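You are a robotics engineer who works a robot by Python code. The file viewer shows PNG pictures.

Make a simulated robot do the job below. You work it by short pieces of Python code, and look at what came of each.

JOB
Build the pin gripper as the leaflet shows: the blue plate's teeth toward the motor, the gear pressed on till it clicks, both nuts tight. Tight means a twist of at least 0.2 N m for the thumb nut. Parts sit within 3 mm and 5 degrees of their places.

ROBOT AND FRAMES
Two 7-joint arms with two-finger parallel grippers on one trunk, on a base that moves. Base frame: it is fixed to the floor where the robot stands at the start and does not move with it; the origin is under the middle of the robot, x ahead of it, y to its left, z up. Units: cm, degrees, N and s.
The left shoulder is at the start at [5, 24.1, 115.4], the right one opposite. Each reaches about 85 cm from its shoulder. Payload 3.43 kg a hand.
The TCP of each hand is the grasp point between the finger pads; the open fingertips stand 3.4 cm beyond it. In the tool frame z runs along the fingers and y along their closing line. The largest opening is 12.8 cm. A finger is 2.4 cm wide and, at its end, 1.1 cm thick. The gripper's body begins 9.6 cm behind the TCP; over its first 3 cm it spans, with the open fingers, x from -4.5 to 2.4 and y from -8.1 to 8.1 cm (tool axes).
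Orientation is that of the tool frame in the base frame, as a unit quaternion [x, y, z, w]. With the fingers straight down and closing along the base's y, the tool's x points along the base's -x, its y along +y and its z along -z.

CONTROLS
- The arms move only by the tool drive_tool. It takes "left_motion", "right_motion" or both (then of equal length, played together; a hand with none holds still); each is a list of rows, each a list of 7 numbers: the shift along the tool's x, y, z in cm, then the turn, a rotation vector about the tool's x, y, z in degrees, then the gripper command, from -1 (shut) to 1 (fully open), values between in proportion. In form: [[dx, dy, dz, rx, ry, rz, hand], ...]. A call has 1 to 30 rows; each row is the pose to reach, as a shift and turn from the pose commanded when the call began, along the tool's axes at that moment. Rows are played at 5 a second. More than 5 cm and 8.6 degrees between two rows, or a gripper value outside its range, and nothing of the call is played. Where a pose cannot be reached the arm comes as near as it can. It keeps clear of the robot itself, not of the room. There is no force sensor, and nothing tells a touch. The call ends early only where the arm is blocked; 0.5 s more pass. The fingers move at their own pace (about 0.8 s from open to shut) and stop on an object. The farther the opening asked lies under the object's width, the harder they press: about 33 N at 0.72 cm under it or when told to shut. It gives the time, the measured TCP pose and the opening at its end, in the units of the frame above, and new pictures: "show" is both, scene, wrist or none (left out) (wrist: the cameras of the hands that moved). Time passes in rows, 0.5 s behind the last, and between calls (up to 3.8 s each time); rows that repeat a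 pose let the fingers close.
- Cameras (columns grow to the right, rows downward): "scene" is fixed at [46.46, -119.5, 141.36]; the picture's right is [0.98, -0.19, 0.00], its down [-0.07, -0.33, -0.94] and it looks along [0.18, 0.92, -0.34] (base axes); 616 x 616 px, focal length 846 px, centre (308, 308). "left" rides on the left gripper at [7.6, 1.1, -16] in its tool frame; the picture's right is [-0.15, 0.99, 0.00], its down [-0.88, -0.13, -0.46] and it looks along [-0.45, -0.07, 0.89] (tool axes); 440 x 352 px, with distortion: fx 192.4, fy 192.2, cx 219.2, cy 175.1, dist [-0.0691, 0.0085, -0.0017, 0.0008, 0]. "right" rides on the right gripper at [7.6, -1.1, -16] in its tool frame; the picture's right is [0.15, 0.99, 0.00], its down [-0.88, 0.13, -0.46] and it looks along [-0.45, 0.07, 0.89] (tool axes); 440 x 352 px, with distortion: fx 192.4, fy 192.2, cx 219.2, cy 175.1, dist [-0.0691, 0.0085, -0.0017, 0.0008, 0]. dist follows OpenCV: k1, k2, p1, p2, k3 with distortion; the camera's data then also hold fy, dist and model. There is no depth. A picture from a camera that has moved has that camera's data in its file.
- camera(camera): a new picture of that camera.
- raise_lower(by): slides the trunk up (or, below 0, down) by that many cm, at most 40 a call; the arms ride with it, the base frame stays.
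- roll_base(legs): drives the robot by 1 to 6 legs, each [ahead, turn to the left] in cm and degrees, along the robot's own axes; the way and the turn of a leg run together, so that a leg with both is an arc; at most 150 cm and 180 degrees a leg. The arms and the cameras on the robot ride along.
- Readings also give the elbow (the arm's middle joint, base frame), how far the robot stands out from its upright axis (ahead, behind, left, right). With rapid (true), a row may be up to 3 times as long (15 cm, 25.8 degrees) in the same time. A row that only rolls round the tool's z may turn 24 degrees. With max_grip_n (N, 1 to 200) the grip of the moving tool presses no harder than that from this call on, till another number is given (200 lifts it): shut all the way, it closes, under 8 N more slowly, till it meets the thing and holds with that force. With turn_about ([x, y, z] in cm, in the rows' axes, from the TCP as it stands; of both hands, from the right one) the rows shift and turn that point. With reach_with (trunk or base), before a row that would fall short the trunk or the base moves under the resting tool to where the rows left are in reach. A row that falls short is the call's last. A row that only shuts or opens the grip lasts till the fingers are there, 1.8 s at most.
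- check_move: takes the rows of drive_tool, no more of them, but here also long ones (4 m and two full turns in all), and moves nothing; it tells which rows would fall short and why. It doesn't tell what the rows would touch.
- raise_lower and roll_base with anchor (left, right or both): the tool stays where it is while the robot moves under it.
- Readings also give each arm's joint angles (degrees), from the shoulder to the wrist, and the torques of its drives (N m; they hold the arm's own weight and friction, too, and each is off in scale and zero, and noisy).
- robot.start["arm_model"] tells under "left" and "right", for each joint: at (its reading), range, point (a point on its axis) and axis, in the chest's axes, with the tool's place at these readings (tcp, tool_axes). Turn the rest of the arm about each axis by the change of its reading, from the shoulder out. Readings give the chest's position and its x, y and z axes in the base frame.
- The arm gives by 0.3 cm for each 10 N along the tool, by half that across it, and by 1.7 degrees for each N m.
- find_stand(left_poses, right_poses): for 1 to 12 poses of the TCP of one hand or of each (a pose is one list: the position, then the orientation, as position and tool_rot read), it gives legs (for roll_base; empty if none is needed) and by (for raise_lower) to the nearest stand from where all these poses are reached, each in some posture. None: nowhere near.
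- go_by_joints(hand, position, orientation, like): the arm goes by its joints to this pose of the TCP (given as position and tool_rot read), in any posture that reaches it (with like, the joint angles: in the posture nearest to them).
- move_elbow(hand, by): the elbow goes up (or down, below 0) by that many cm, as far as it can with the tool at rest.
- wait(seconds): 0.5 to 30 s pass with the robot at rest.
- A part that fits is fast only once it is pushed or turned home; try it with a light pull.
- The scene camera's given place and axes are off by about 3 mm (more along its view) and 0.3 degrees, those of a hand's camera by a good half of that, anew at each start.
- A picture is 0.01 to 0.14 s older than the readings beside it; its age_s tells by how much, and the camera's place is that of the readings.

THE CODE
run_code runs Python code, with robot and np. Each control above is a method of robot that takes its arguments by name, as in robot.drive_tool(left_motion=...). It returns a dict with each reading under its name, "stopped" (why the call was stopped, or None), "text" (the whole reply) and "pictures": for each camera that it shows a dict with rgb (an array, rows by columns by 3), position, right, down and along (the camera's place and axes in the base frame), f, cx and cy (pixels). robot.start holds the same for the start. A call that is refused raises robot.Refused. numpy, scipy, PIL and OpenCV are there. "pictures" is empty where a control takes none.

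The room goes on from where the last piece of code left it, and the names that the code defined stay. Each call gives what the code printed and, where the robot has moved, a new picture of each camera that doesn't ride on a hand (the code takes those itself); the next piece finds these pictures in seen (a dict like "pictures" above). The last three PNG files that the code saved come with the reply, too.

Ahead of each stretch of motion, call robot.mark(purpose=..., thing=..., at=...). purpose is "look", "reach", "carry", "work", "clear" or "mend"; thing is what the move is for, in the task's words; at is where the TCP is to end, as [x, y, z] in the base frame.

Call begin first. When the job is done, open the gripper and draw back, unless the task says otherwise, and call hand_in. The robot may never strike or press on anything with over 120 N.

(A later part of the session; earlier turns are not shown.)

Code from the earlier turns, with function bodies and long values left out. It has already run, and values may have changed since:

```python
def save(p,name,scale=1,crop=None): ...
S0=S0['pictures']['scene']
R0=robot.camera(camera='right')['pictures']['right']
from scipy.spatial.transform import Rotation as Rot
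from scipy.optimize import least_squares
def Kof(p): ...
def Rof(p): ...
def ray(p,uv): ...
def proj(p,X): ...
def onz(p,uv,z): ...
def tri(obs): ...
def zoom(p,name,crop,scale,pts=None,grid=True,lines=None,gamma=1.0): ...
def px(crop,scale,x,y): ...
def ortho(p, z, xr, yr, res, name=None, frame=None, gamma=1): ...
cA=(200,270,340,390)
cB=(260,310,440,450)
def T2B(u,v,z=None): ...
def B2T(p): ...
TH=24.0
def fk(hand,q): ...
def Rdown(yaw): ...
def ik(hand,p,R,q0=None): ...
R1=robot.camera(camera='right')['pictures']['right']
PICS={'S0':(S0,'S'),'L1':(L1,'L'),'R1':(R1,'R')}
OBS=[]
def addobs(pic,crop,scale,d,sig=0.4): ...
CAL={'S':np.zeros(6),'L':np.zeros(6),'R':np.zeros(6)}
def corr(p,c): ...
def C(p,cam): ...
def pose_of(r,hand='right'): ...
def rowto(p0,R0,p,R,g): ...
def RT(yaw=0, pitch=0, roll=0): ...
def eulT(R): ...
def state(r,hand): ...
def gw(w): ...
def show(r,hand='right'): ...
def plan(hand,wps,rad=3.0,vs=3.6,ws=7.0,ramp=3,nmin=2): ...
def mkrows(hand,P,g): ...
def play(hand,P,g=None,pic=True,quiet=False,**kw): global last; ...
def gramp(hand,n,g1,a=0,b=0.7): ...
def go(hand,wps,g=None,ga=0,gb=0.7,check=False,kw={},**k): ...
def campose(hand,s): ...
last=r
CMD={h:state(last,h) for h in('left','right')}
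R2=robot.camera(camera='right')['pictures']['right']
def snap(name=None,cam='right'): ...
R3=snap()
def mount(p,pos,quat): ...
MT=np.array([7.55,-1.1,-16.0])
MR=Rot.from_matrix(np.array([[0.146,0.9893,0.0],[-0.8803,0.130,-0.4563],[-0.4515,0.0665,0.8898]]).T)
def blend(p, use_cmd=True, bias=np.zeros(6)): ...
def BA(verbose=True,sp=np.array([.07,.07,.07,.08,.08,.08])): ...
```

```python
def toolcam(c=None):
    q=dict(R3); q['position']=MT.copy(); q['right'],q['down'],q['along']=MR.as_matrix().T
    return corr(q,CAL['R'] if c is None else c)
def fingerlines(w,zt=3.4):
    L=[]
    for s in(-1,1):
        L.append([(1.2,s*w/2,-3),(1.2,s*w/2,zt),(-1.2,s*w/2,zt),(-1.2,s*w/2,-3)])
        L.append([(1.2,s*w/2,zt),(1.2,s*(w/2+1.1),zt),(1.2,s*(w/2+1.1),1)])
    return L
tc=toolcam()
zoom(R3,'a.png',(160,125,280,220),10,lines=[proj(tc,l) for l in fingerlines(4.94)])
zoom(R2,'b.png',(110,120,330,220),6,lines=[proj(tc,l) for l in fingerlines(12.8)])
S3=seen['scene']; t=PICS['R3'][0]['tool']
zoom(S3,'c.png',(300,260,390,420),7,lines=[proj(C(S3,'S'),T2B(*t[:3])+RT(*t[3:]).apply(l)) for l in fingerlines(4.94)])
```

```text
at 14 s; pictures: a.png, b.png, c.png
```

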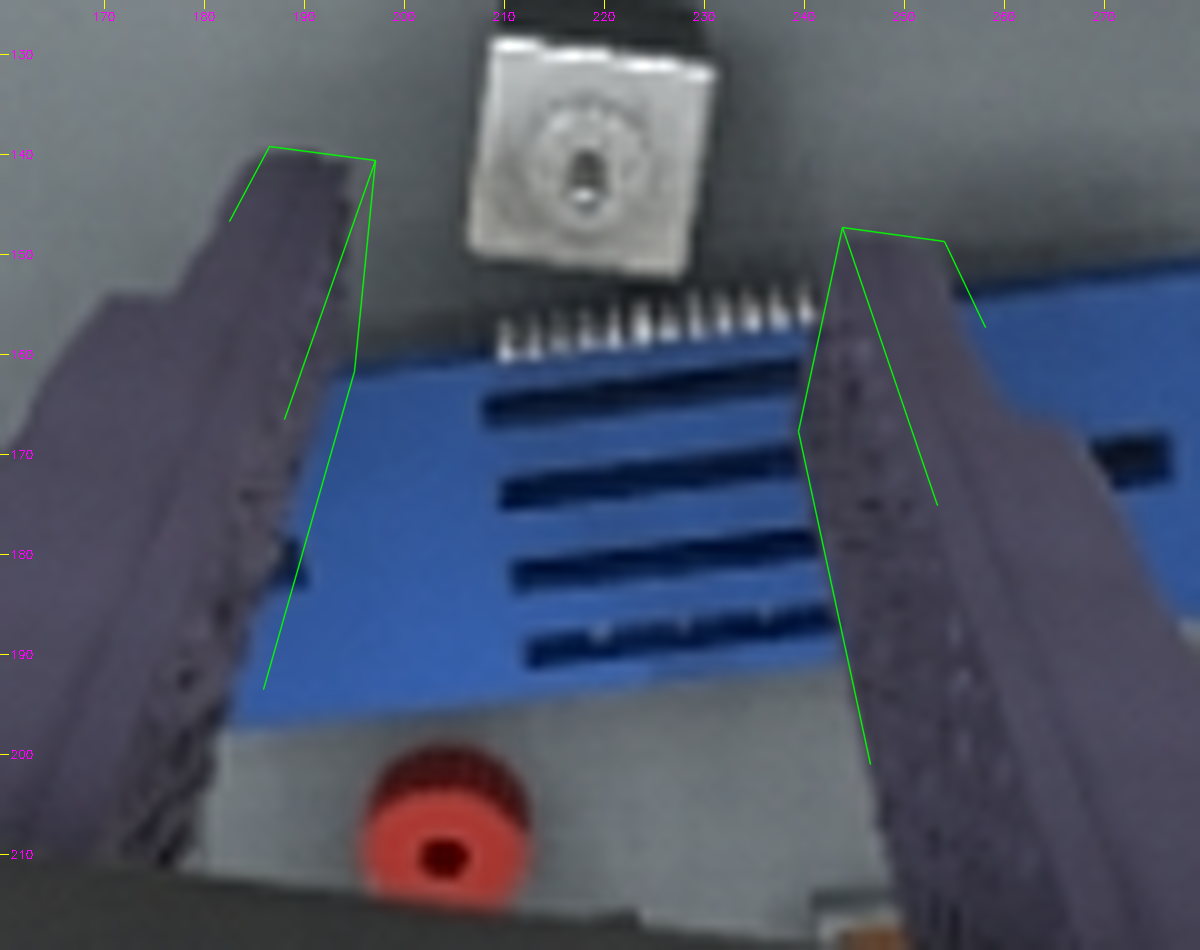

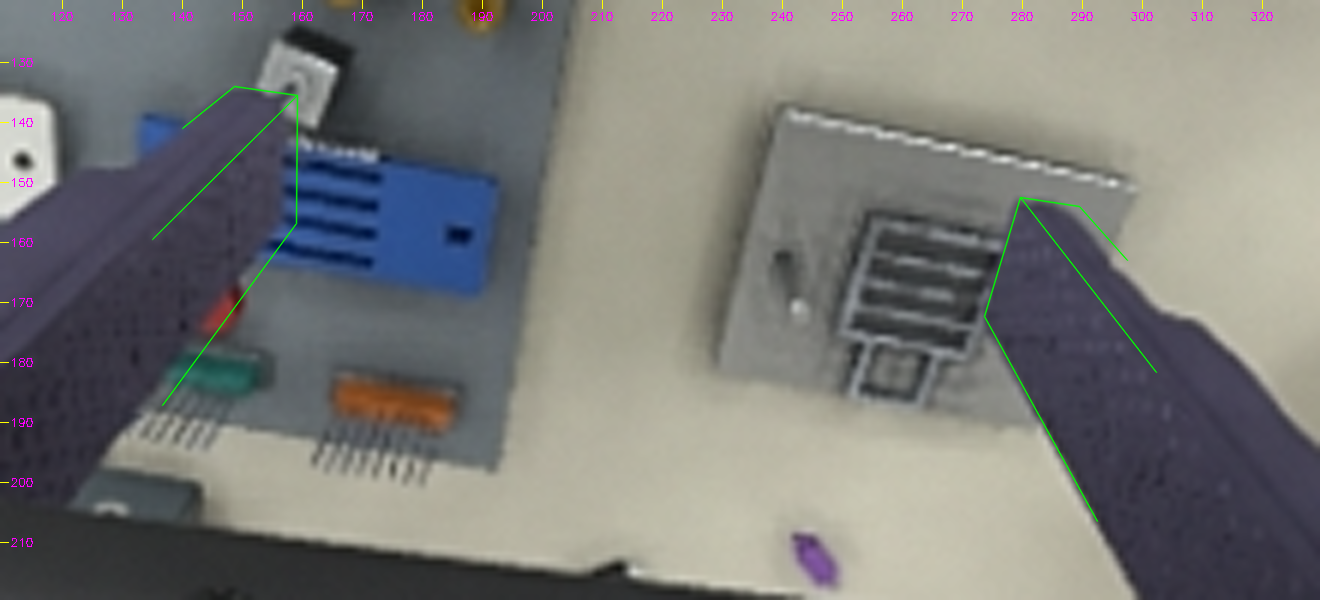

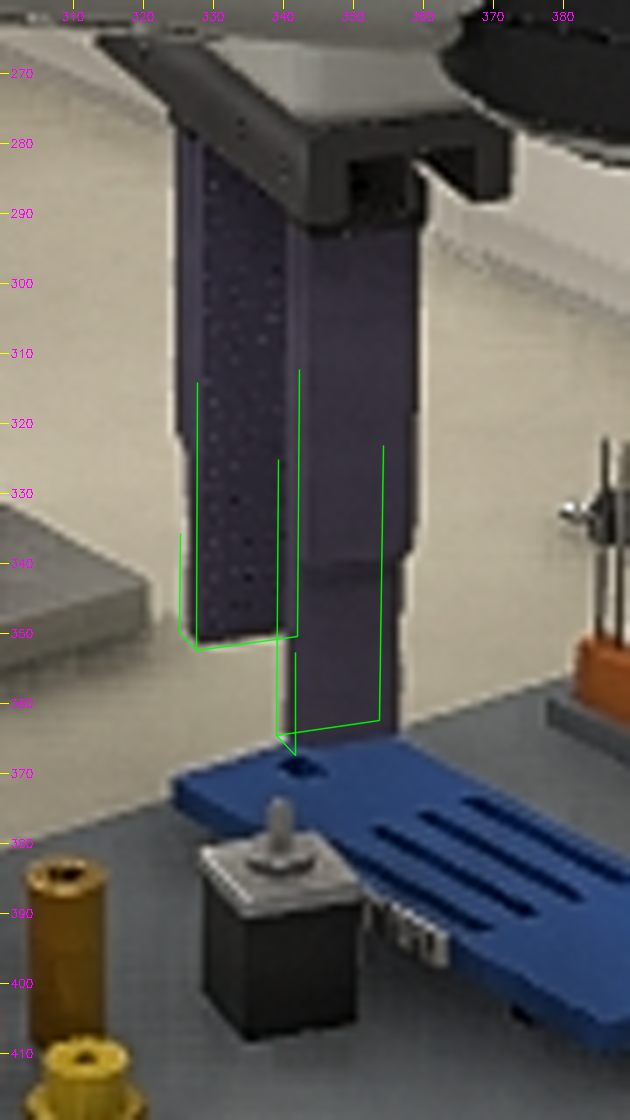

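```python
FOBS=[] # (pic, w, sx, sy, extra thickness, uv, sig)
for pic,w,crop,sc,d in [('R3',4.94,(160,125),10,{(1,-1):(351,160),(1,1):(832,232),(-1,1):(795,430),(-1,-1):(338,365)}),('R2',12.8,(110,120),6,{(1,-1):(283,99),(-1,-1):(281,222),(1,1):(1017,201),(-1,1):(985,315)})]:
    for (sx,sy),v in d.items(): FOBS.append((None,w,sx,sy,0,px(crop,sc,*v),0.5 if sx>0 else 0.9))
for (sx,sy,th),v in {(1,1,0):(198,643),(1,-1,1):(303,747),(-1,-1,1):(398,738)}.items(): FOBS.append(('R3',4.94,sx,sy,th,px((300,260),7,*v),0.6))
def BA(verbose=True,sp=np.array([.07,.07,.07,.08,.08,.08])):
    global FP
    names=sorted({o[1] for o in OBS}); names=[n for n in names if sum(o[1]==n for o in OBS)>=2]
    X0=np.array([tri([(corr(PICS[o[0]][0],CAL[PICS[o[0]][1]]),o[2]) for o in OBS if o[1]==n])[0] for n in names])
    pn=[k for k in PICS if PICS[k][1]!='S']
    sg={'S':np.array([.3,.3,.6,.3,.3,.3]),'L':np.array([.2,.2,.27,.2,.2,.2]),'R':np.array([.17,.17,.25,.2,.2,.2])}
    n0=22+6*len(pn)
    def unpack(x):
        c={'S':x[:6],'L':x[6:12],'R':x[12:18]}
        pp={k:x[22+6*i:28+6*i] for i,k in enumerate(pn)}
        return c,pp,x[n0:].reshape(-1,3),x[18:22]
    pre={}
    for k in PICS:
        ob=[o for o in OBS if o[0]==k and o[1] in names]
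        if ob: pre[k]=([names.index(o[1]) for o in ob],np.array([o[2] for o in ob]),np.array([o[3] for o in ob])[:,None],ob)
    def f(x):
        c,pp,X,fp=unpack(x); res=[]
        for k,(idx,uv0,sig,ob) in pre.items():
            p,cam=PICS[k]; q=corr(p,c[cam]+pp.get(k,0))
            res.append(((proj(q,X[idx])-uv0)/sig).ravel())
        tc=toolcam(c['R']); Sc=corr(S0,c['S'])
        for pic,w,sx,sy,th,uv,sig in FOBS:
            P=np.array([sx*(1.2+fp[0]),sy*(w/2+fp[1]+th*(1.0+fp[3])),3.4+fp[2]])
            if pic is None: res.append((proj(tc,P)[0]-uv)/sig)
            else:
                t=PICS[pic][0]['tool']; res.append((proj(Sc,T2B(*t[:3])+RT(*t[3:]).apply(P))[0]-uv)/sig)
        res+= [c[k]/sg[k] for k in 'SLR']+[pp[k]/sp for k in pn]+[fp/np.array([.06,.08,.05,.1])]
        return np.concatenate(res)
    x0=np.r_[CAL['S'],CAL['L'],CAL['R'],np.zeros(4+6*len(pn)),X0.ravel()]
    s=least_squares(f,x0,loss='soft_l1',f_scale=1.5)
    c,pp,X,FP=unpack(s.x); CAL.update({k:v.copy() for k,v in c.items()})
    cov=np.linalg.inv(s.jac.T@s.jac); sd=np.sqrt(np.diag(cov))
    if verbose:
        print('rms',np.sqrt(np.mean(s.fun**2)),'FP',FP)
        allob=[o for k in pre for o in pre[k][3]]
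        for i,o in enumerate(allob):
            if np.abs(s.fun[2*i:2*i+2]).max()>2: print('  big',o[0],o[1],s.fun[2*i:2*i+2]*o[3])
        print('fingers',s.fun[2*len(allob):2*len(allob)+2*len(FOBS)].round(1))
        for i,k in enumerate('SLR'): print(k,c[k],sd[6*i:6*i+6])
        for k in pn: print(k,pp[k])
        for i,n in enumerate(names): print(n,B2T(X[i]),sd[n0+3*i:][:3])
    return dict(zip(names,X)),pp
PT,PP=BA()
print(B2T(np.mean([PT['m%d'%i] for i in(1,2,3,4)],axis=0)))
```

```text
rms 0.6008896632865306 FP [-0.05   0.059 -0.008  0.029]
  big S0 shaft [0.049 0.823]
  big S0 f4 [-1.18  -0.223]
  big L1 shaft [-1.488  0.779]
  big R1 shaft [-0.3    0.791]
fingers [ 0.3  0.8  0.5  0.1 -0.3 -0.1 -0.5  0.3 -0.  -0.7  0.3 -0.2  0.  -0.1 -0.5  0.1  0.4  0.4 -0.9  0.7  0.1 -0.7]
S [ 0.073  0.237  0.098 -0.544 -0.243  0.257] [0.246 0.305 0.425 0.134 0.106 0.202]
L [ 0.033 -0.099 -0.246  0.023 -0.042  0.223] [0.142 0.145 0.191 0.159 0.151 0.156]
R [ 0.199  0.056  0.275 -0.173 -0.089 -0.022] [0.049 0.062 0.117 0.138 0.115 0.119]
L1 [ 0.004 -0.012 -0.014  0.004 -0.007  0.029]
R1 [-0.008  0.005 -0.004  0.001 -0.015  0.016]
R2 [ 0.01   0.009  0.019 -0.017  0.003  0.002]
R3 [-0.008 -0.018 -0.004 -0.001 -0.015 -0.031]
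bL [ 72.465 -25.37   82.241] [0.079 0.089 0.117]
bR [ 72.576 -38.534  82.279] [0.087 0.098 0.117]
c1 [64.236  4.786 81.059] [0.11  0.179 0.201]
c2 [ 64.17  -12.329  81.305] [0.08  0.124 0.161]
c3 [ 77.399 -12.375  81.429] [0.098 0.158 0.164]
c4 [77.511  4.743 81.265] [0.136 0.25  0.205]
f1 [67.71  -7.266 82.345] [0.085 0.18  0.175]
f2 [74.035 -6.941 82.043] [0.105 0.272 0.278]
f3 [77.058 -5.682 82.314] [0.106 0.236 0.196]
f4 [77.139 -1.81  82.168] [0.113 0.265 0.208]
gear [ 59.272 -35.103  82.513] [0.065 0.078 0.108]
m1 [ 64.545 -33.687  83.936] [0.071 0.078 0.124]
m2 [ 65.25  -30.923  84.191] [0.069 0.078 0.129]
m3 [ 68.067 -31.7    84.12 ] [0.074 0.082 0.128]
m4 [ 67.35  -34.447  83.938] [0.075 0.08  0.126]
mat [ 56.175 -22.155  80.448] [0.073 0.08  0.133]
nut1 [ 58.18  -30.852  82.034] [0.066 0.076 0.109]
nut2 [ 78.546 -36.752  82.037] [0.093 0.096 0.124]
shaft [ 66.251 -32.664  85.62 ] [0.073 0.086 0.156]
sp1 [ 61.585 -25.551  84.619] [0.062 0.072 0.108]
sp2 [ 61.618 -31.02   84.614] [0.061 0.071 0.105]
wL [ 72.777 -45.176  82.253] [0.088 0.096 0.118]
wR [ 72.914 -58.371  82.226] [0.104 0.116 0.13 ]
[ 66.303 -32.689  84.046]
at 14 s; pictures: none, as the robot has not moved
```

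```python
BIAS=np.array([0.12,-0.03,0.02,0.12,0.02,-0.06])
def tgt(*s):
    s=np.array(s,float); return tuple(s-BIAS[:len(s)])
def grip(g,n=1,**kw):
    return play('right',[CMD['right']]*n,[g]*n,**kw)
robot.mark(purpose='reach',thing='motor',at=list(T2B(66.3,-32.69,85.5)))
r=go('right',[tgt(66.3,-32.69,88.5,-14.9,0,0),tgt(66.3,-32.69,85.5,-14.9,0,0)],g=gw(4.2),vs=2.0,rad=1.5)
r=grip(-1)
R4=snap(); S4=robot.camera(camera='scene')['pictures']['scene']
zoom(R4,'a.png',(170,110,270,210),10); zoom(S4,'b.png',(300,340,390,420),10)
```

```text
t 15.3 stopped None | right [ 66.5  -32.92  85.67 -15.05  -0.12   0.11] meas-cmd [ 0.32 -0.26  0.19 -0.03 -0.1   0.05] w 4.25
   q [84.9, 59.6, -96.0, 124.7, -98.1, 82.8, -96.1] tq [9.13, 0.25, 5.54, 0.53, -0.13, -0.09, 0.02] chest [30.99, 1.39, 115.02]
t 16.2 stopped None | right [ 66.5  -32.91  85.66 -15.05  -0.13   0.22] meas-cmd [ 0.32 -0.25  0.18 -0.03 -0.11  0.16] w 2.74
   q [84.9, 59.6, -96.0, 124.7, -98.1, 82.8, -96.1] tq [9.96, 0.45, 5.6, 0.57, -0.02, 0.01, -0.01] chest [30.99, 1.39, 115.02]
at 16 s; pictures: scene, a.png, b.png
```

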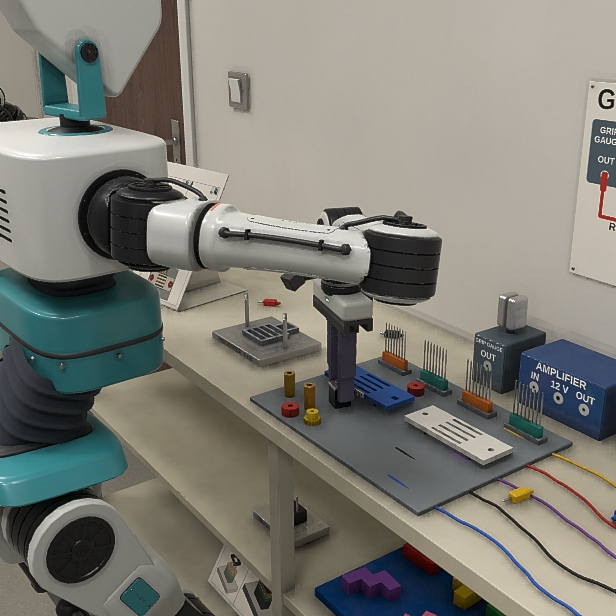

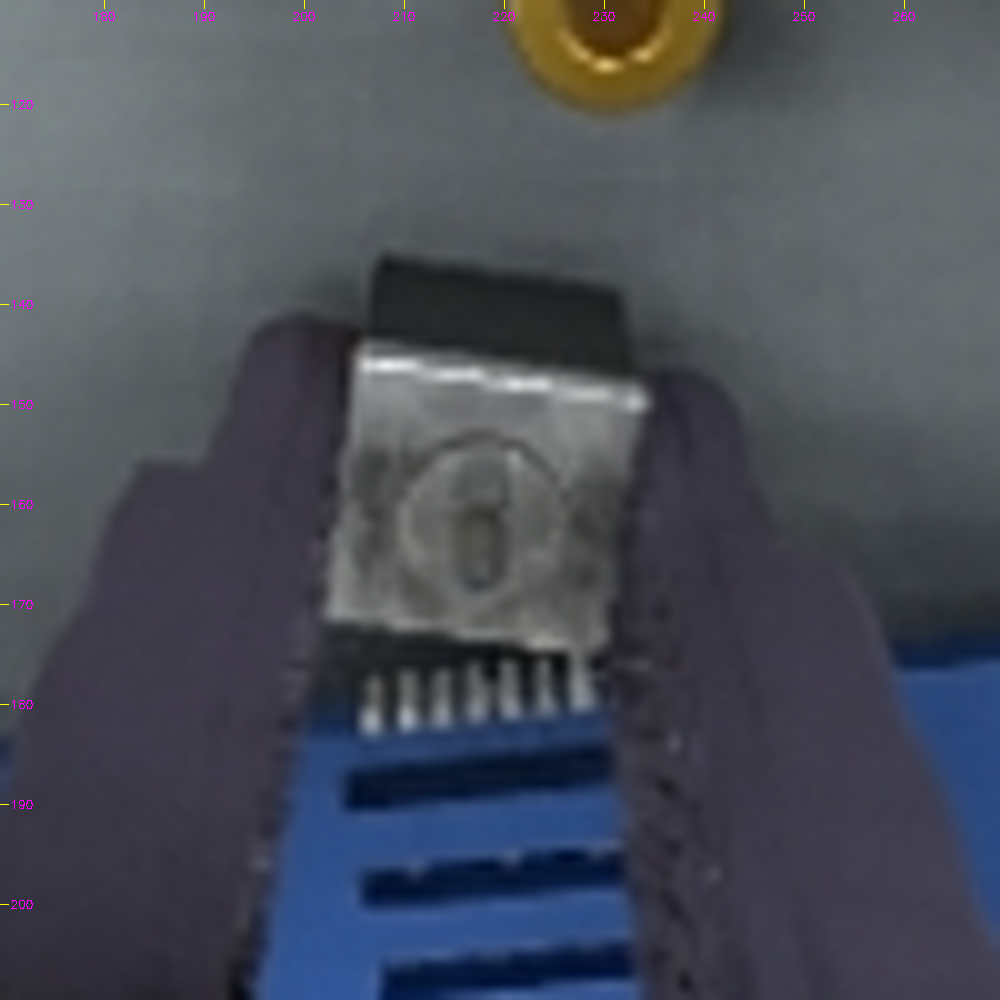

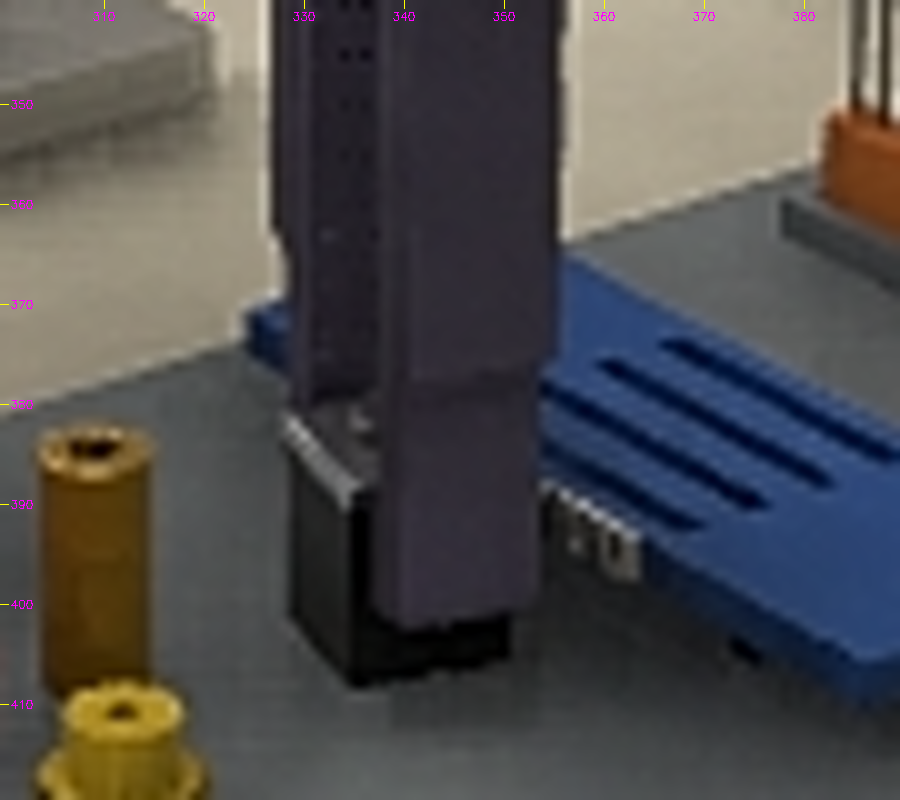

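```python
BIAS=np.array([0.2,-0.1,0.08,0.08,-0.03,0])
robot.mark(purpose='carry',thing='motor',at=list(T2B(75.5,-3.8,86.4)))
c=CMD['right']
r=go('right',[(c[0],c[1],96.5,c[3],c[4],c[5]),tgt(75.5,-3.8,96.5,0,0,0)],rad=6)
R5=snap(); S5=seen['scene']
zoom(R5,'a.png',(130,60,310,200),7); zoom(R4,'b.png',(150,20,330,130),7)
```

```text
t 19.6 stopped None | right [75.4  -3.82 96.67  0.01 -0.02  0.11] meas-cmd [ 0.1  -0.12  0.25  0.09 -0.05  0.11] w 2.74
   q [95.9, 1.4, -88.4, 73.3, -84.9, 93.3, -104.7] tq [14.75, 0.78, 6.8, -0.5, -0.11, -0.06, -0.01] chest [30.99, 1.39, 115.01]
at 20 s; pictures: scene, a.png, b.png
```

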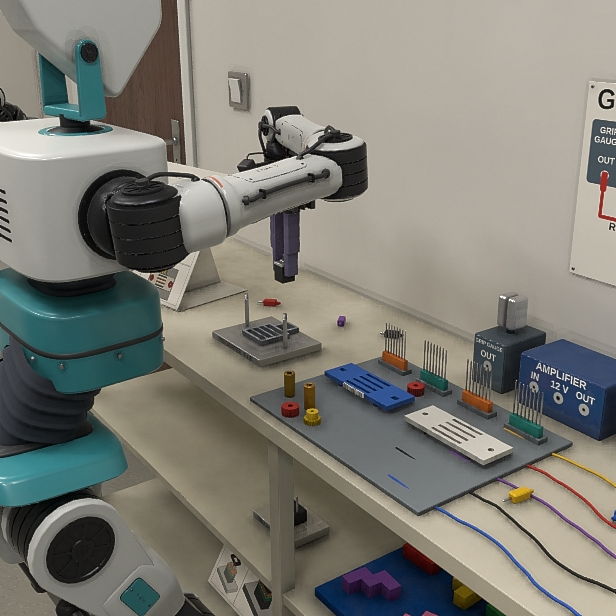

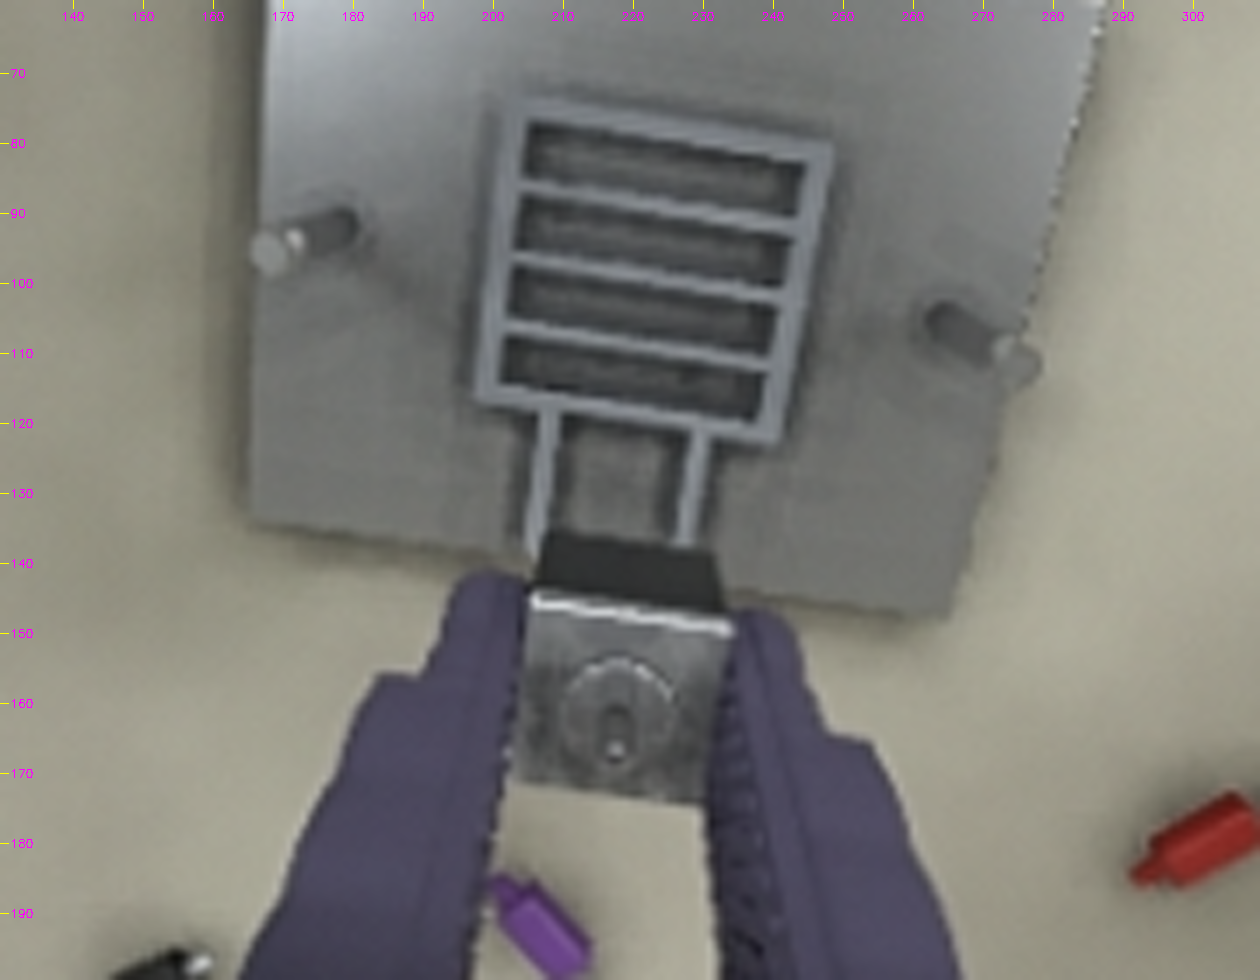

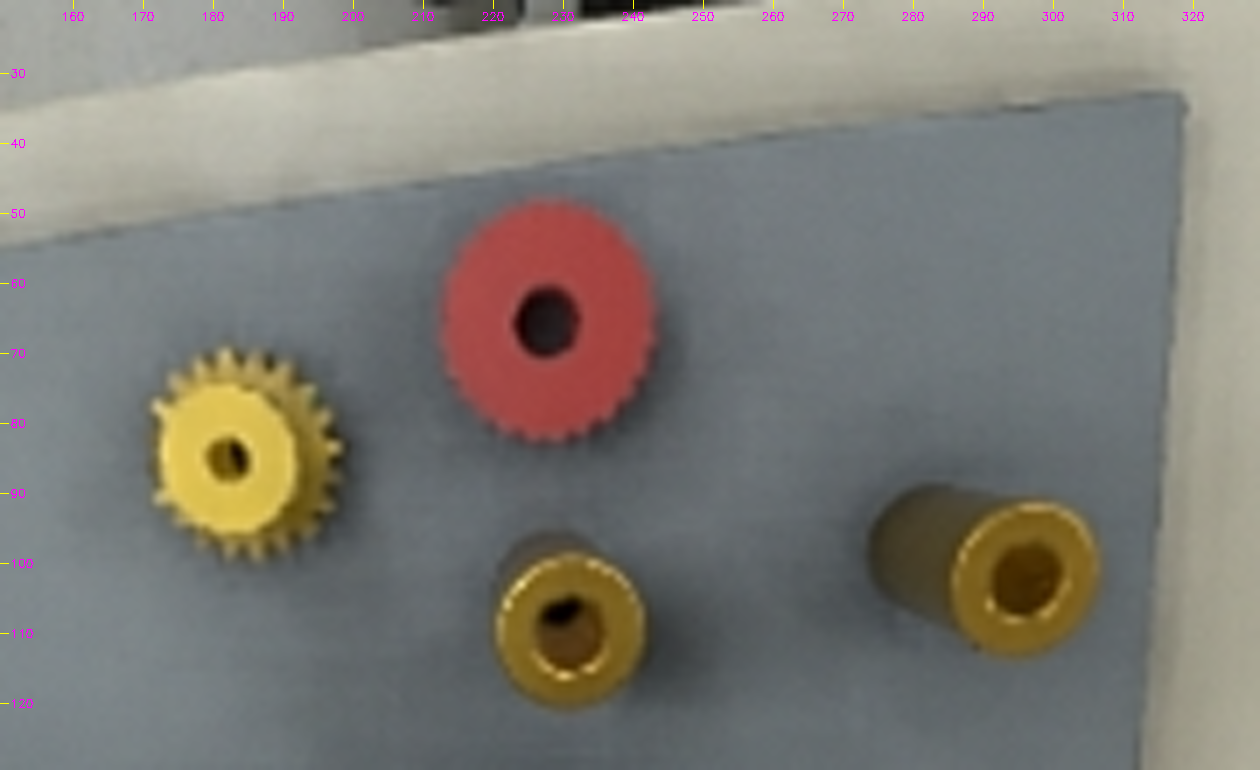

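```python
zoom(R5,'a.png',(155,20,300,150),8); zoom(R5,'b.png',(190,65,260,145),14); zoom(S5,'c.png',(235,285,305,355),14)
```

```text
at 20 s; pictures: a.png, b.png, c.png
```

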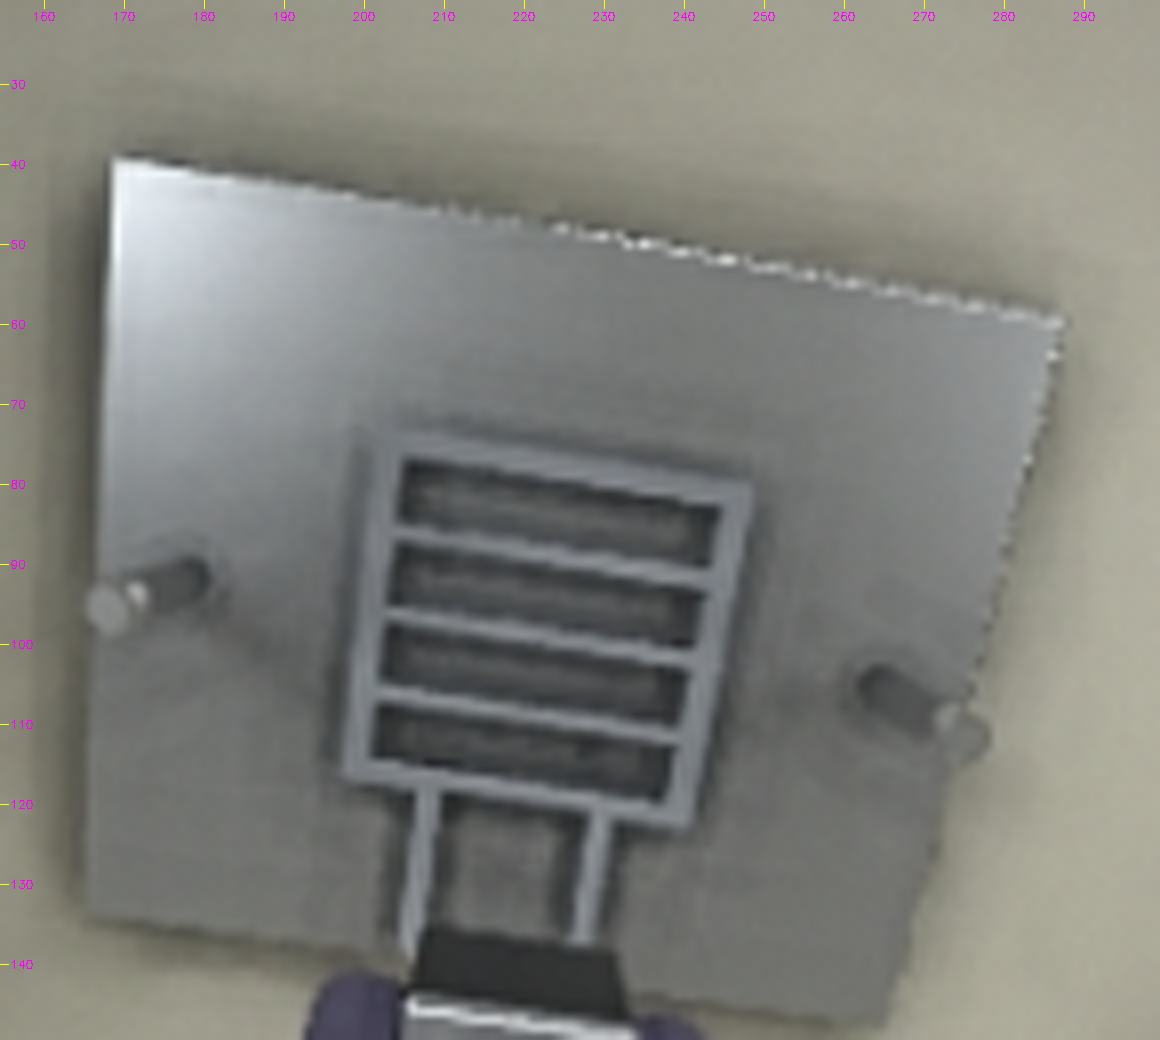

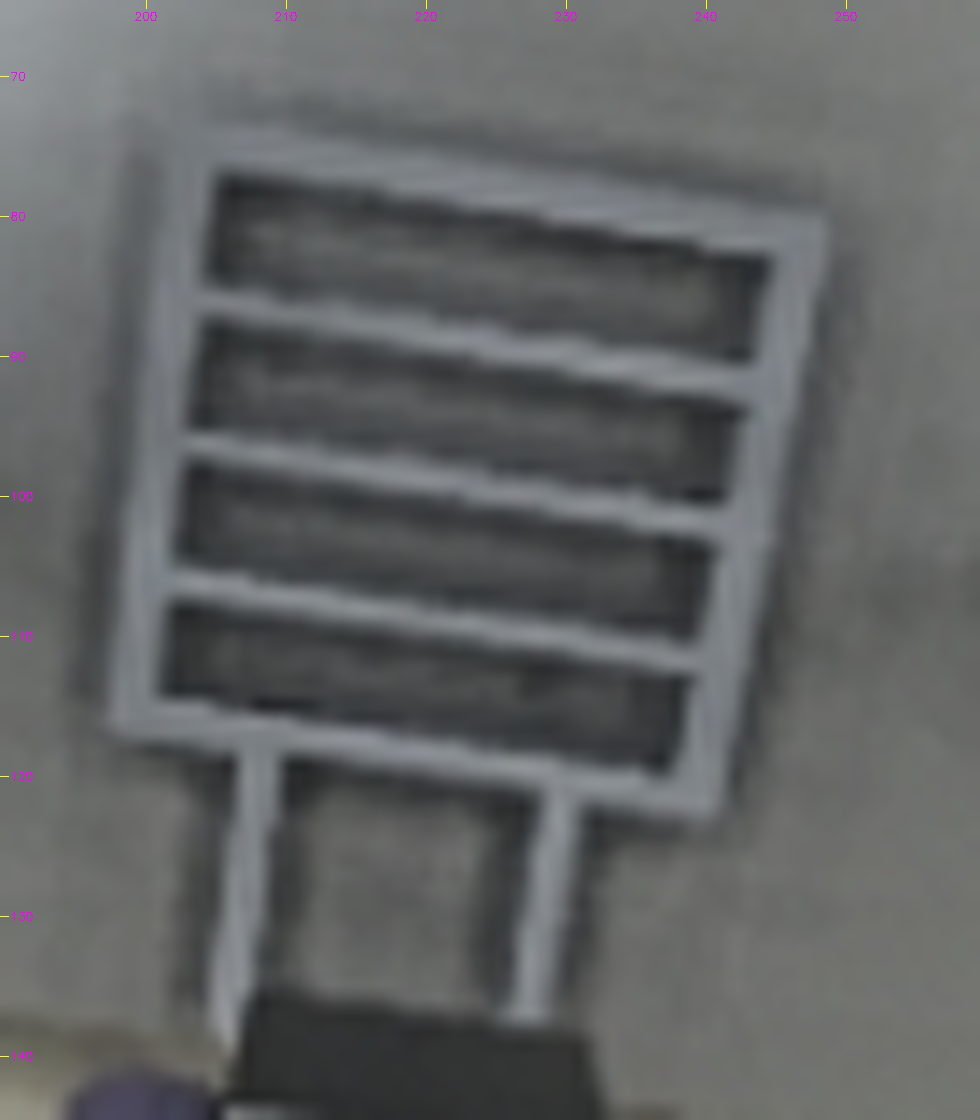

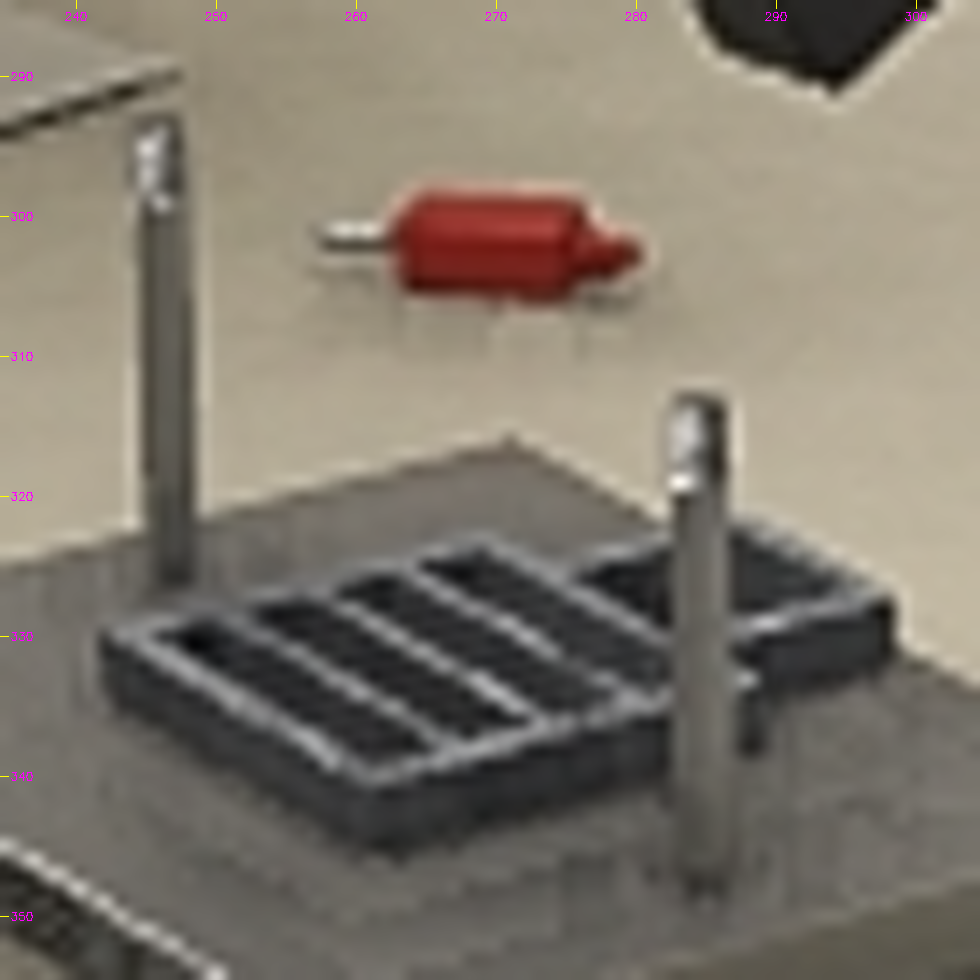

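```python
PICS['R4']=(blend(R4,bias=BIAS),'R');PICS['R5']=(blend(R5,bias=BIAS),'R')
OBS[:]=[o for o in OBS if not(o[1]=='shaft' or (o[0]=='S0' and o[1] in('f1','f3','f4')))]
addobs('R4',(150,20),7,dict(gear=(228,458),nut1=(547,320),sp2=(570,631),sp1=(1026,579),mat=(1187,92)),0.2)
addobs('R5',(155,20),8,dict(pR=(108,608),pL=(966,738),c2=(112,156),c1=(1068,317),c3=(86,915),c4=(884,1028)),0.35)
addobs('R5',(190,65),14,dict(f1=(168,120),f2=(108,737),f5=(828,218),f6=(715,820)),0.35)
addobs('R3',(340,85),10,dict(pR=(665,803)),0.35)
addobs('S0',(235,285),14,dict(pL=(157,124),pR=(698,402),f1=(368,788),f5=(101,637),f6=(487,535),f2=(757,680),f3=(893,597),f4=(745,521)),0.45)
PT,PP=BA()
from scipy.ndimage import map_coordinates, gaussian_filter
def scal(p,wc=(0.3,0.59,0.11),sm=0.5):
    return gaussian_filter(p['rgb'].astype(float)@np.array(wc,float),sm)
def seg(a,b,nb,n=None,trim=0.15,step=0.12,wc=None,z=None):
    a=np.array(a,float);b=np.array(b,float);L=np.linalg.norm(b-a)
    n=n or max(2,int((L-2*trim)/step)); t=np.linspace(trim/L,1-trim/L,n)[:,None]
    return dict(P=a+(b-a)*t,T=np.tile((b-a)/L,(n,1)),N=np.tile(np.array(nb,float),(n,1)),wc=wc)
def circ(c,r,bright_in=True,a0=0,a1=360,n=36,wc=None):
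    a=np.radians(np.linspace(a0,a1,n,endpoint=(a1-a0<360))); d=np.c_[np.cos(a),np.sin(a),0*a]
    return dict(P=np.array(c,float)+r*d,T=np.c_[-np.sin(a),np.cos(a),0*a],N=-d if bright_in else d,wc=wc)
def place(curves,o,R):
    M=R.as_matrix().T
    return [dict(c,P=c['P']@M+o,T=c['T']@M,N=c['N']@M) for c in curves]
def placeT(curves,u,v,z,yaw): return place(curves,T2B(u,v,z),Rot.from_euler('z',TH+yaw,degrees=True))
_sc={}
def measure(p,curves,search=1.5,ming=3.0,mask=None):
    out=[]
    for c in curves:
        wc=tuple(c['wc']) if c.get('wc') is not None else (0.3,0.59,0.11)
        key=(id(p['rgb']),wc)
        if key not in _sc: _sc[key]=(scal(p,wc),p['rgb'])
        I=_sc[key][0]
        uv=proj(p,c['P']);t=proj(p,c['P']+0.01*c['T'])-uv;t/=np.linalg.norm(t,axis=1)[:,None]
        n=np.c_[-t[:,1],t[:,0]]; nb=proj(p,c['P']+0.01*c['N'])-uv; n*=np.sign((n*nb).sum(1))[:,None]
        s=np.arange(-search-0.5,search+0.51,0.1)
        pr=0
        for k in(-0.5,0,0.5):
            Q=uv[:,None,:]+k*t[:,None,:]+s[None,:,None]*n[:,None,:]
            pr=pr+map_coordinates(I,[Q[...,1],Q[...,0]],order=3,mode='nearest')/3
        g=(pr[:,10:]-pr[:,:-10]); ss=s[5:-5]
        if c.get('any'): g=np.abs(g)
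        j=g.argmax(1); gm=g.max(1); ok=(j>0)&(j<len(ss)-1)&(gm>ming)
        ok&=(uv[:,0]>2)&(uv[:,1]>2)&(uv[:,0]<I.shape[1]-3)&(uv[:,1]<I.shape[0]-3)
        if mask is not None: ok&=mask(uv)
        jj=np.clip(j,1,len(ss)-2);i=np.arange(len(j));a,b,cc=g[i,jj-1],g[i,jj],g[i,jj+1]
        d=ss[jj]+0.1*0.5*(a-cc)/np.where(np.abs(a-2*b+cc)>1e-9,a-2*b+cc,-1)
        out.append((uv+d[:,None]*n,n,ok*np.minimum(1,gm/12.),d))
    return out
def edgefit(views,x0,sig,iters=(2.0,1.2,1.0),pxs=0.3,verbose=True):
    # views: list of (fn x->(pic,curves), mask)
    x0=np.array(x0,float);x=x0.copy();sig=np.array(sig,float);free=sig>0
    for sr in iters:
        M=[measure(*fn(x),search=sr,mask=mk) for fn,mk in views]
        E=[[np.concatenate([m[k] for m in Mi]) for k in range(3)] for Mi in M]
        def f(y):
            xx=x.copy();xx[free]=y;res=[]
            for (fn,mk),(e,n,w) in zip(views,E):
                p,cs=fn(xx); uv=proj(p,np.concatenate([c['P'] for c in cs]))
                res.append(((uv-e)*n).sum(1)*w/pxs)
            return np.concatenate(res+[(y-x0[free])/sig[free]*2])
        s=least_squares(f,x[free],loss='soft_l1',f_scale=1.0); x[free]=s.x
    w=np.concatenate([e[2] for e in E]); rr=s.fun[:len(w)][w>0.5]*pxs
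    sd=np.zeros(len(x)); sd[free]=np.sqrt(np.diag(np.linalg.inv(s.jac.T@s.jac)))*2
    if verbose: print('edges used',(w>0.5).sum(),'of',len(w),'rms px %.2f'%np.sqrt(np.mean(rr**2)),'\n x',x,'\n sd',sd)
    return x
def overlay(p,curves,name,scale=10,crop=None,margin=12,gamma=1.0,extra=[]):
    L=[proj(p,c['P']) for c in curves]+[proj(p,e) for e in extra]; A=np.concatenate(L)
    if crop is None:
        lo=np.maximum(A.min(0)-margin,0).astype(int);hi=np.minimum(A.max(0)+margin,p['rgb'].shape[1::-1]).astype(int);crop=(lo[0],lo[1],hi[0],hi[1])
        scale=int(min(20,1100//max(hi-lo)))
    zoom(p,name,crop,scale,lines=L,gamma=gamma)
def cam(k): return corr(PICS[k][0],CAL[PICS[k][1]]+PP.get(k,0))
```

```text
rms 0.4782419860367419 FP [-0.048  0.064 -0.008  0.04 ]
  big L1 c3 [1.529 0.602]
fingers [ 0.3  0.9  0.5  0.1 -0.3 -0.1 -0.5  0.3 -0.  -0.6  0.3 -0.1 -0.1 -0.1 -0.6  0.1  0.   0.4 -1.2  0.8 -0.1 -0.7]
S [-0.096  0.158  0.004 -0.572 -0.152  0.333] [0.231 0.276 0.399 0.12  0.096 0.187]
L [ 0.029 -0.116 -0.155  0.007 -0.068  0.215] [0.133 0.143 0.168 0.158 0.146 0.151]
R [ 0.179  0.052  0.247 -0.183 -0.031  0.007] [0.045 0.058 0.105 0.128 0.103 0.105]
L1 [ 0.004 -0.013 -0.01   0.001 -0.011  0.029]
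R1 [-0.017  0.007 -0.    -0.009 -0.031  0.013]
R2 [-0.004  0.022  0.017 -0.033 -0.019  0.003]
R3 [-0.03   0.014 -0.01  -0.01  -0.002 -0.006]
R4 [ 0.048 -0.032  0.006  0.008  0.029 -0.029]
R5 [ 0.023 -0.048 -0.009  0.039  0.017  0.013]
bL [ 72.503 -25.372  82.222] [0.071 0.074 0.114]
bR [ 72.605 -38.541  82.25 ] [0.08  0.087 0.113]
c1 [64.152  4.647 81.195] [0.088 0.105 0.174]
c2 [ 64.198 -12.283  81.301] [0.066 0.077 0.128]
c3 [ 77.576 -12.249  81.315] [0.079 0.088 0.129]
c4 [77.6    4.635 81.273] [0.097 0.133 0.187]
f1 [67.793 -7.207 82.352] [0.071 0.084 0.126]
f2 [73.931 -7.172 82.385] [0.075 0.092 0.13 ]
f3 [77.097 -5.636 82.341] [0.093 0.213 0.184]
f4 [77.153 -1.805 82.252] [0.097 0.241 0.195]
f5 [67.741 -0.512 82.301] [0.08  0.096 0.158]
f6 [73.898 -0.475 82.333] [0.084 0.106 0.163]
gear [ 59.287 -35.112  82.504] [0.057 0.063 0.103]
m1 [ 64.57  -33.699  83.931] [0.067 0.066 0.122]
m2 [ 65.279 -30.931  84.185] [0.064 0.067 0.127]
m3 [ 68.102 -31.711  84.109] [0.068 0.07  0.126]
m4 [ 67.381 -34.462  83.93 ] [0.07  0.068 0.124]
mat [ 56.206 -22.132  80.466] [0.064 0.064 0.12 ]
nut1 [ 58.18  -30.857  82.032] [0.057 0.06  0.104]
nut2 [ 78.59  -36.769  82.005] [0.086 0.083 0.12 ]
pL [70.768  2.674 88.03 ] [0.077 0.107 0.169]
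pR [ 70.829 -10.462  87.928] [0.062 0.076 0.115]
sp1 [ 61.616 -25.549  84.607] [0.053 0.058 0.102]
sp2 [ 61.642 -31.026  84.602] [0.053 0.056 0.102]
wL [ 72.804 -45.195  82.228] [0.082 0.084 0.114]
wR [ 72.931 -58.395  82.196] [0.096 0.103 0.123]
at 20 s; pictures: none, as the robot has not moved
```

```python
def frame_curves(pitch,sw,sl,pn,pw,pf,slots=(0,1,2,3),pocket=(1,1,1),plen=2.0):
    cs=[]
    for i in slots:
        a=(i-1.5)*pitch
        cs+=[seg((a-sw/2,-sl/2,0),(a-sw/2,sl/2,0),(-1,0,0),trim=0.3,step=0.2),seg((a+sw/2,-sl/2,0),(a+sw/2,sl/2,0),(1,0,0),trim=0.3,step=0.2),
             seg((a-sw/2,-sl/2,0),(a+sw/2,-sl/2,0),(0,-1,0),n=5,trim=0.25),seg((a-sw/2,sl/2,0),(a+sw/2,sl/2,0),(0,1,0),n=5,trim=0.25)]
    if pocket[0]: cs+=[seg((pn,-pw,0),(pn,pw,0),(-1,0,0),n=12,trim=0.3)]
    if pocket[1]: cs+=[seg((pn,s*pw,0),(pn+plen,s*pw,0),(0,s,0),n=12,trim=0.3) for s in(-1,1)]
    if pocket[2]: cs+=[seg((pf,-pw,0),(pf,pw,0),(1,0,0),n=12,trim=0.3)]
    return cs
def frame_curves(pitch,sw,sl,pn,pw,pf,slots=(0,1,2,3),pocket=(1,1,1),plen=2.0):
    cs=[]
    for i in slots:
        a=(i-1.5)*pitch
        cs+=[seg((a-sw/2,-sl/2,0),(a-sw/2,sl/2,0),(-1,0,0),trim=0.3,n=26),seg((a+sw/2,-sl/2,0),(a+sw/2,sl/2,0),(1,0,0),trim=0.3,n=26),
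             seg((a-sw/2,-sl/2,0),(a+sw/2,-sl/2,0),(0,-1,0),n=5,trim=0.25),seg((a-sw/2,sl/2,0),(a+sw/2,sl/2,0),(0,1,0),n=5,trim=0.25)]
    if pocket[0]: cs+=[seg((pn,-pw,0),(pn,pw,0),(-1,0,0),n=12,trim=0.3)]
    if pocket[1]: cs+=[seg((pn,s*pw,0),(pn+plen,s*pw,0),(0,s,0),n=12,trim=0.3) for s in(-1,1)]
    if pocket[2]: cs+=[seg((pf,-pw,0),(pf,pw,0),(1,0,0),n=12,trim=0.3)]
    return cs
p5=cam('R5');p3=cam('R3')
f5=lambda x:(p5,placeT(frame_curves(*x[4:10],pocket=(1,1,0)),*x[:4]))
x=edgefit([(f5,None)],[70.82,-3.85,82.3,0.3,1.4,1.05,5.8,3.05,1.5,6.0],[1,1,0,2,.2,.2,.3,.3,.3,0],iters=(1.2,1,1))
overlay(*f5(x),'a.png'); FX=x.copy()
f3=lambda y:(p3,placeT(frame_curves(*FX[4:9],y[2],plen=2.9),y[0],y[1],FX[2],FX[3]))
y=edgefit([(f3,lambda uv:~((uv[:,0]<411)&(uv[:,1]>150)&(uv[:,1]<169)))],[FX[0],FX[1],6.0],[1,1,.3],iters=(1.2,1,1))
overlay(*f3(y),'b.png')
tc=toolcam()
def intool(p,c=None):
    q=toolcam(c); q['rgb']=p['rgb']; return q
def placeTool(curves,x,y,z,yaw,tx=0,ty=0):
    # part frame: x away from the camera side, z up; given in tool axes
    return place(curves,np.array([x,y,z]),Rot.from_quat([0,1,0,0])*Rot.from_euler('ZYX',[yaw,ty,tx],degrees=True))
def motor_curves(s,h,far_pol=-1,sides=True,bottom=True):
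    cs=[seg((-s,-s,0),(-s,s,0),(1,0,0),n=20,trim=0.25),seg((s,-s,0),(s,s,0),(far_pol,0,0),n=20,trim=0.25)]
    if sides: cs+=[seg((-s,k*s,0),(s,k*s,0),(0,-k,0),n=20,trim=0.25) for k in(-1,1)]
    if bottom: cs+=[seg((-s,-s,-h),(-s,s,-h),(-1,0,0),n=20,trim=0.25)]+[seg((-s,k*s,-h),(-s,k*s,-1.7),(0,k,0),n=5,trim=0.4) for k in(-1,1)]
    return cs
t4=intool(R4);t5=intool(R5)
for t,fp in((t4,-1),(t5,1)):
    fm=lambda x:(t,placeTool(motor_curves(x[4],x[5],fp),*x[:4]))
    m=edgefit([(fm,None)],[0.15,0,1.62,0,1.4,3.6],[1,1,0,3,.1,1])
overlay(*fm(m),'c.png')
print(PICS['R4'][0]['tool'],PP['R4'],PICS['R5'][0]['tool'])
```

```text
edges used 284 of 284 rms px 0.12 
 x [70.838 -3.861 82.3    0.036  1.404  1.102  5.722  3.009  1.447  6.   ] 
 sd [0.006 0.013 0.    0.185 0.006 0.013 0.029 0.028 0.022 0.   ]
edges used 234 of 296 rms px 0.12 
 x [70.908 -3.753  5.891] 
 sd [0.008 0.017 0.039]
edges used 108 of 110 rms px 0.31 
 x [0.087 0.012 1.62  0.616 1.407 3.492] 
 sd [0.014 0.012 0.    0.614 0.009 0.081]
edges used 110 of 110 rms px 0.30 
 x [0.113 0.008 1.62  0.038 1.399 3.413] 
 sd [0.014 0.012 0.    0.626 0.009 0.083]
[ 66.475 -32.824  85.623 -15.003  -0.044   0.158] [ 0.048 -0.032  0.006  0.008  0.029 -0.029] [75.477 -3.813 96.552  0.042 -0.038  0.066]
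at 20 s; pictures: a.png, b.png, c.png
```

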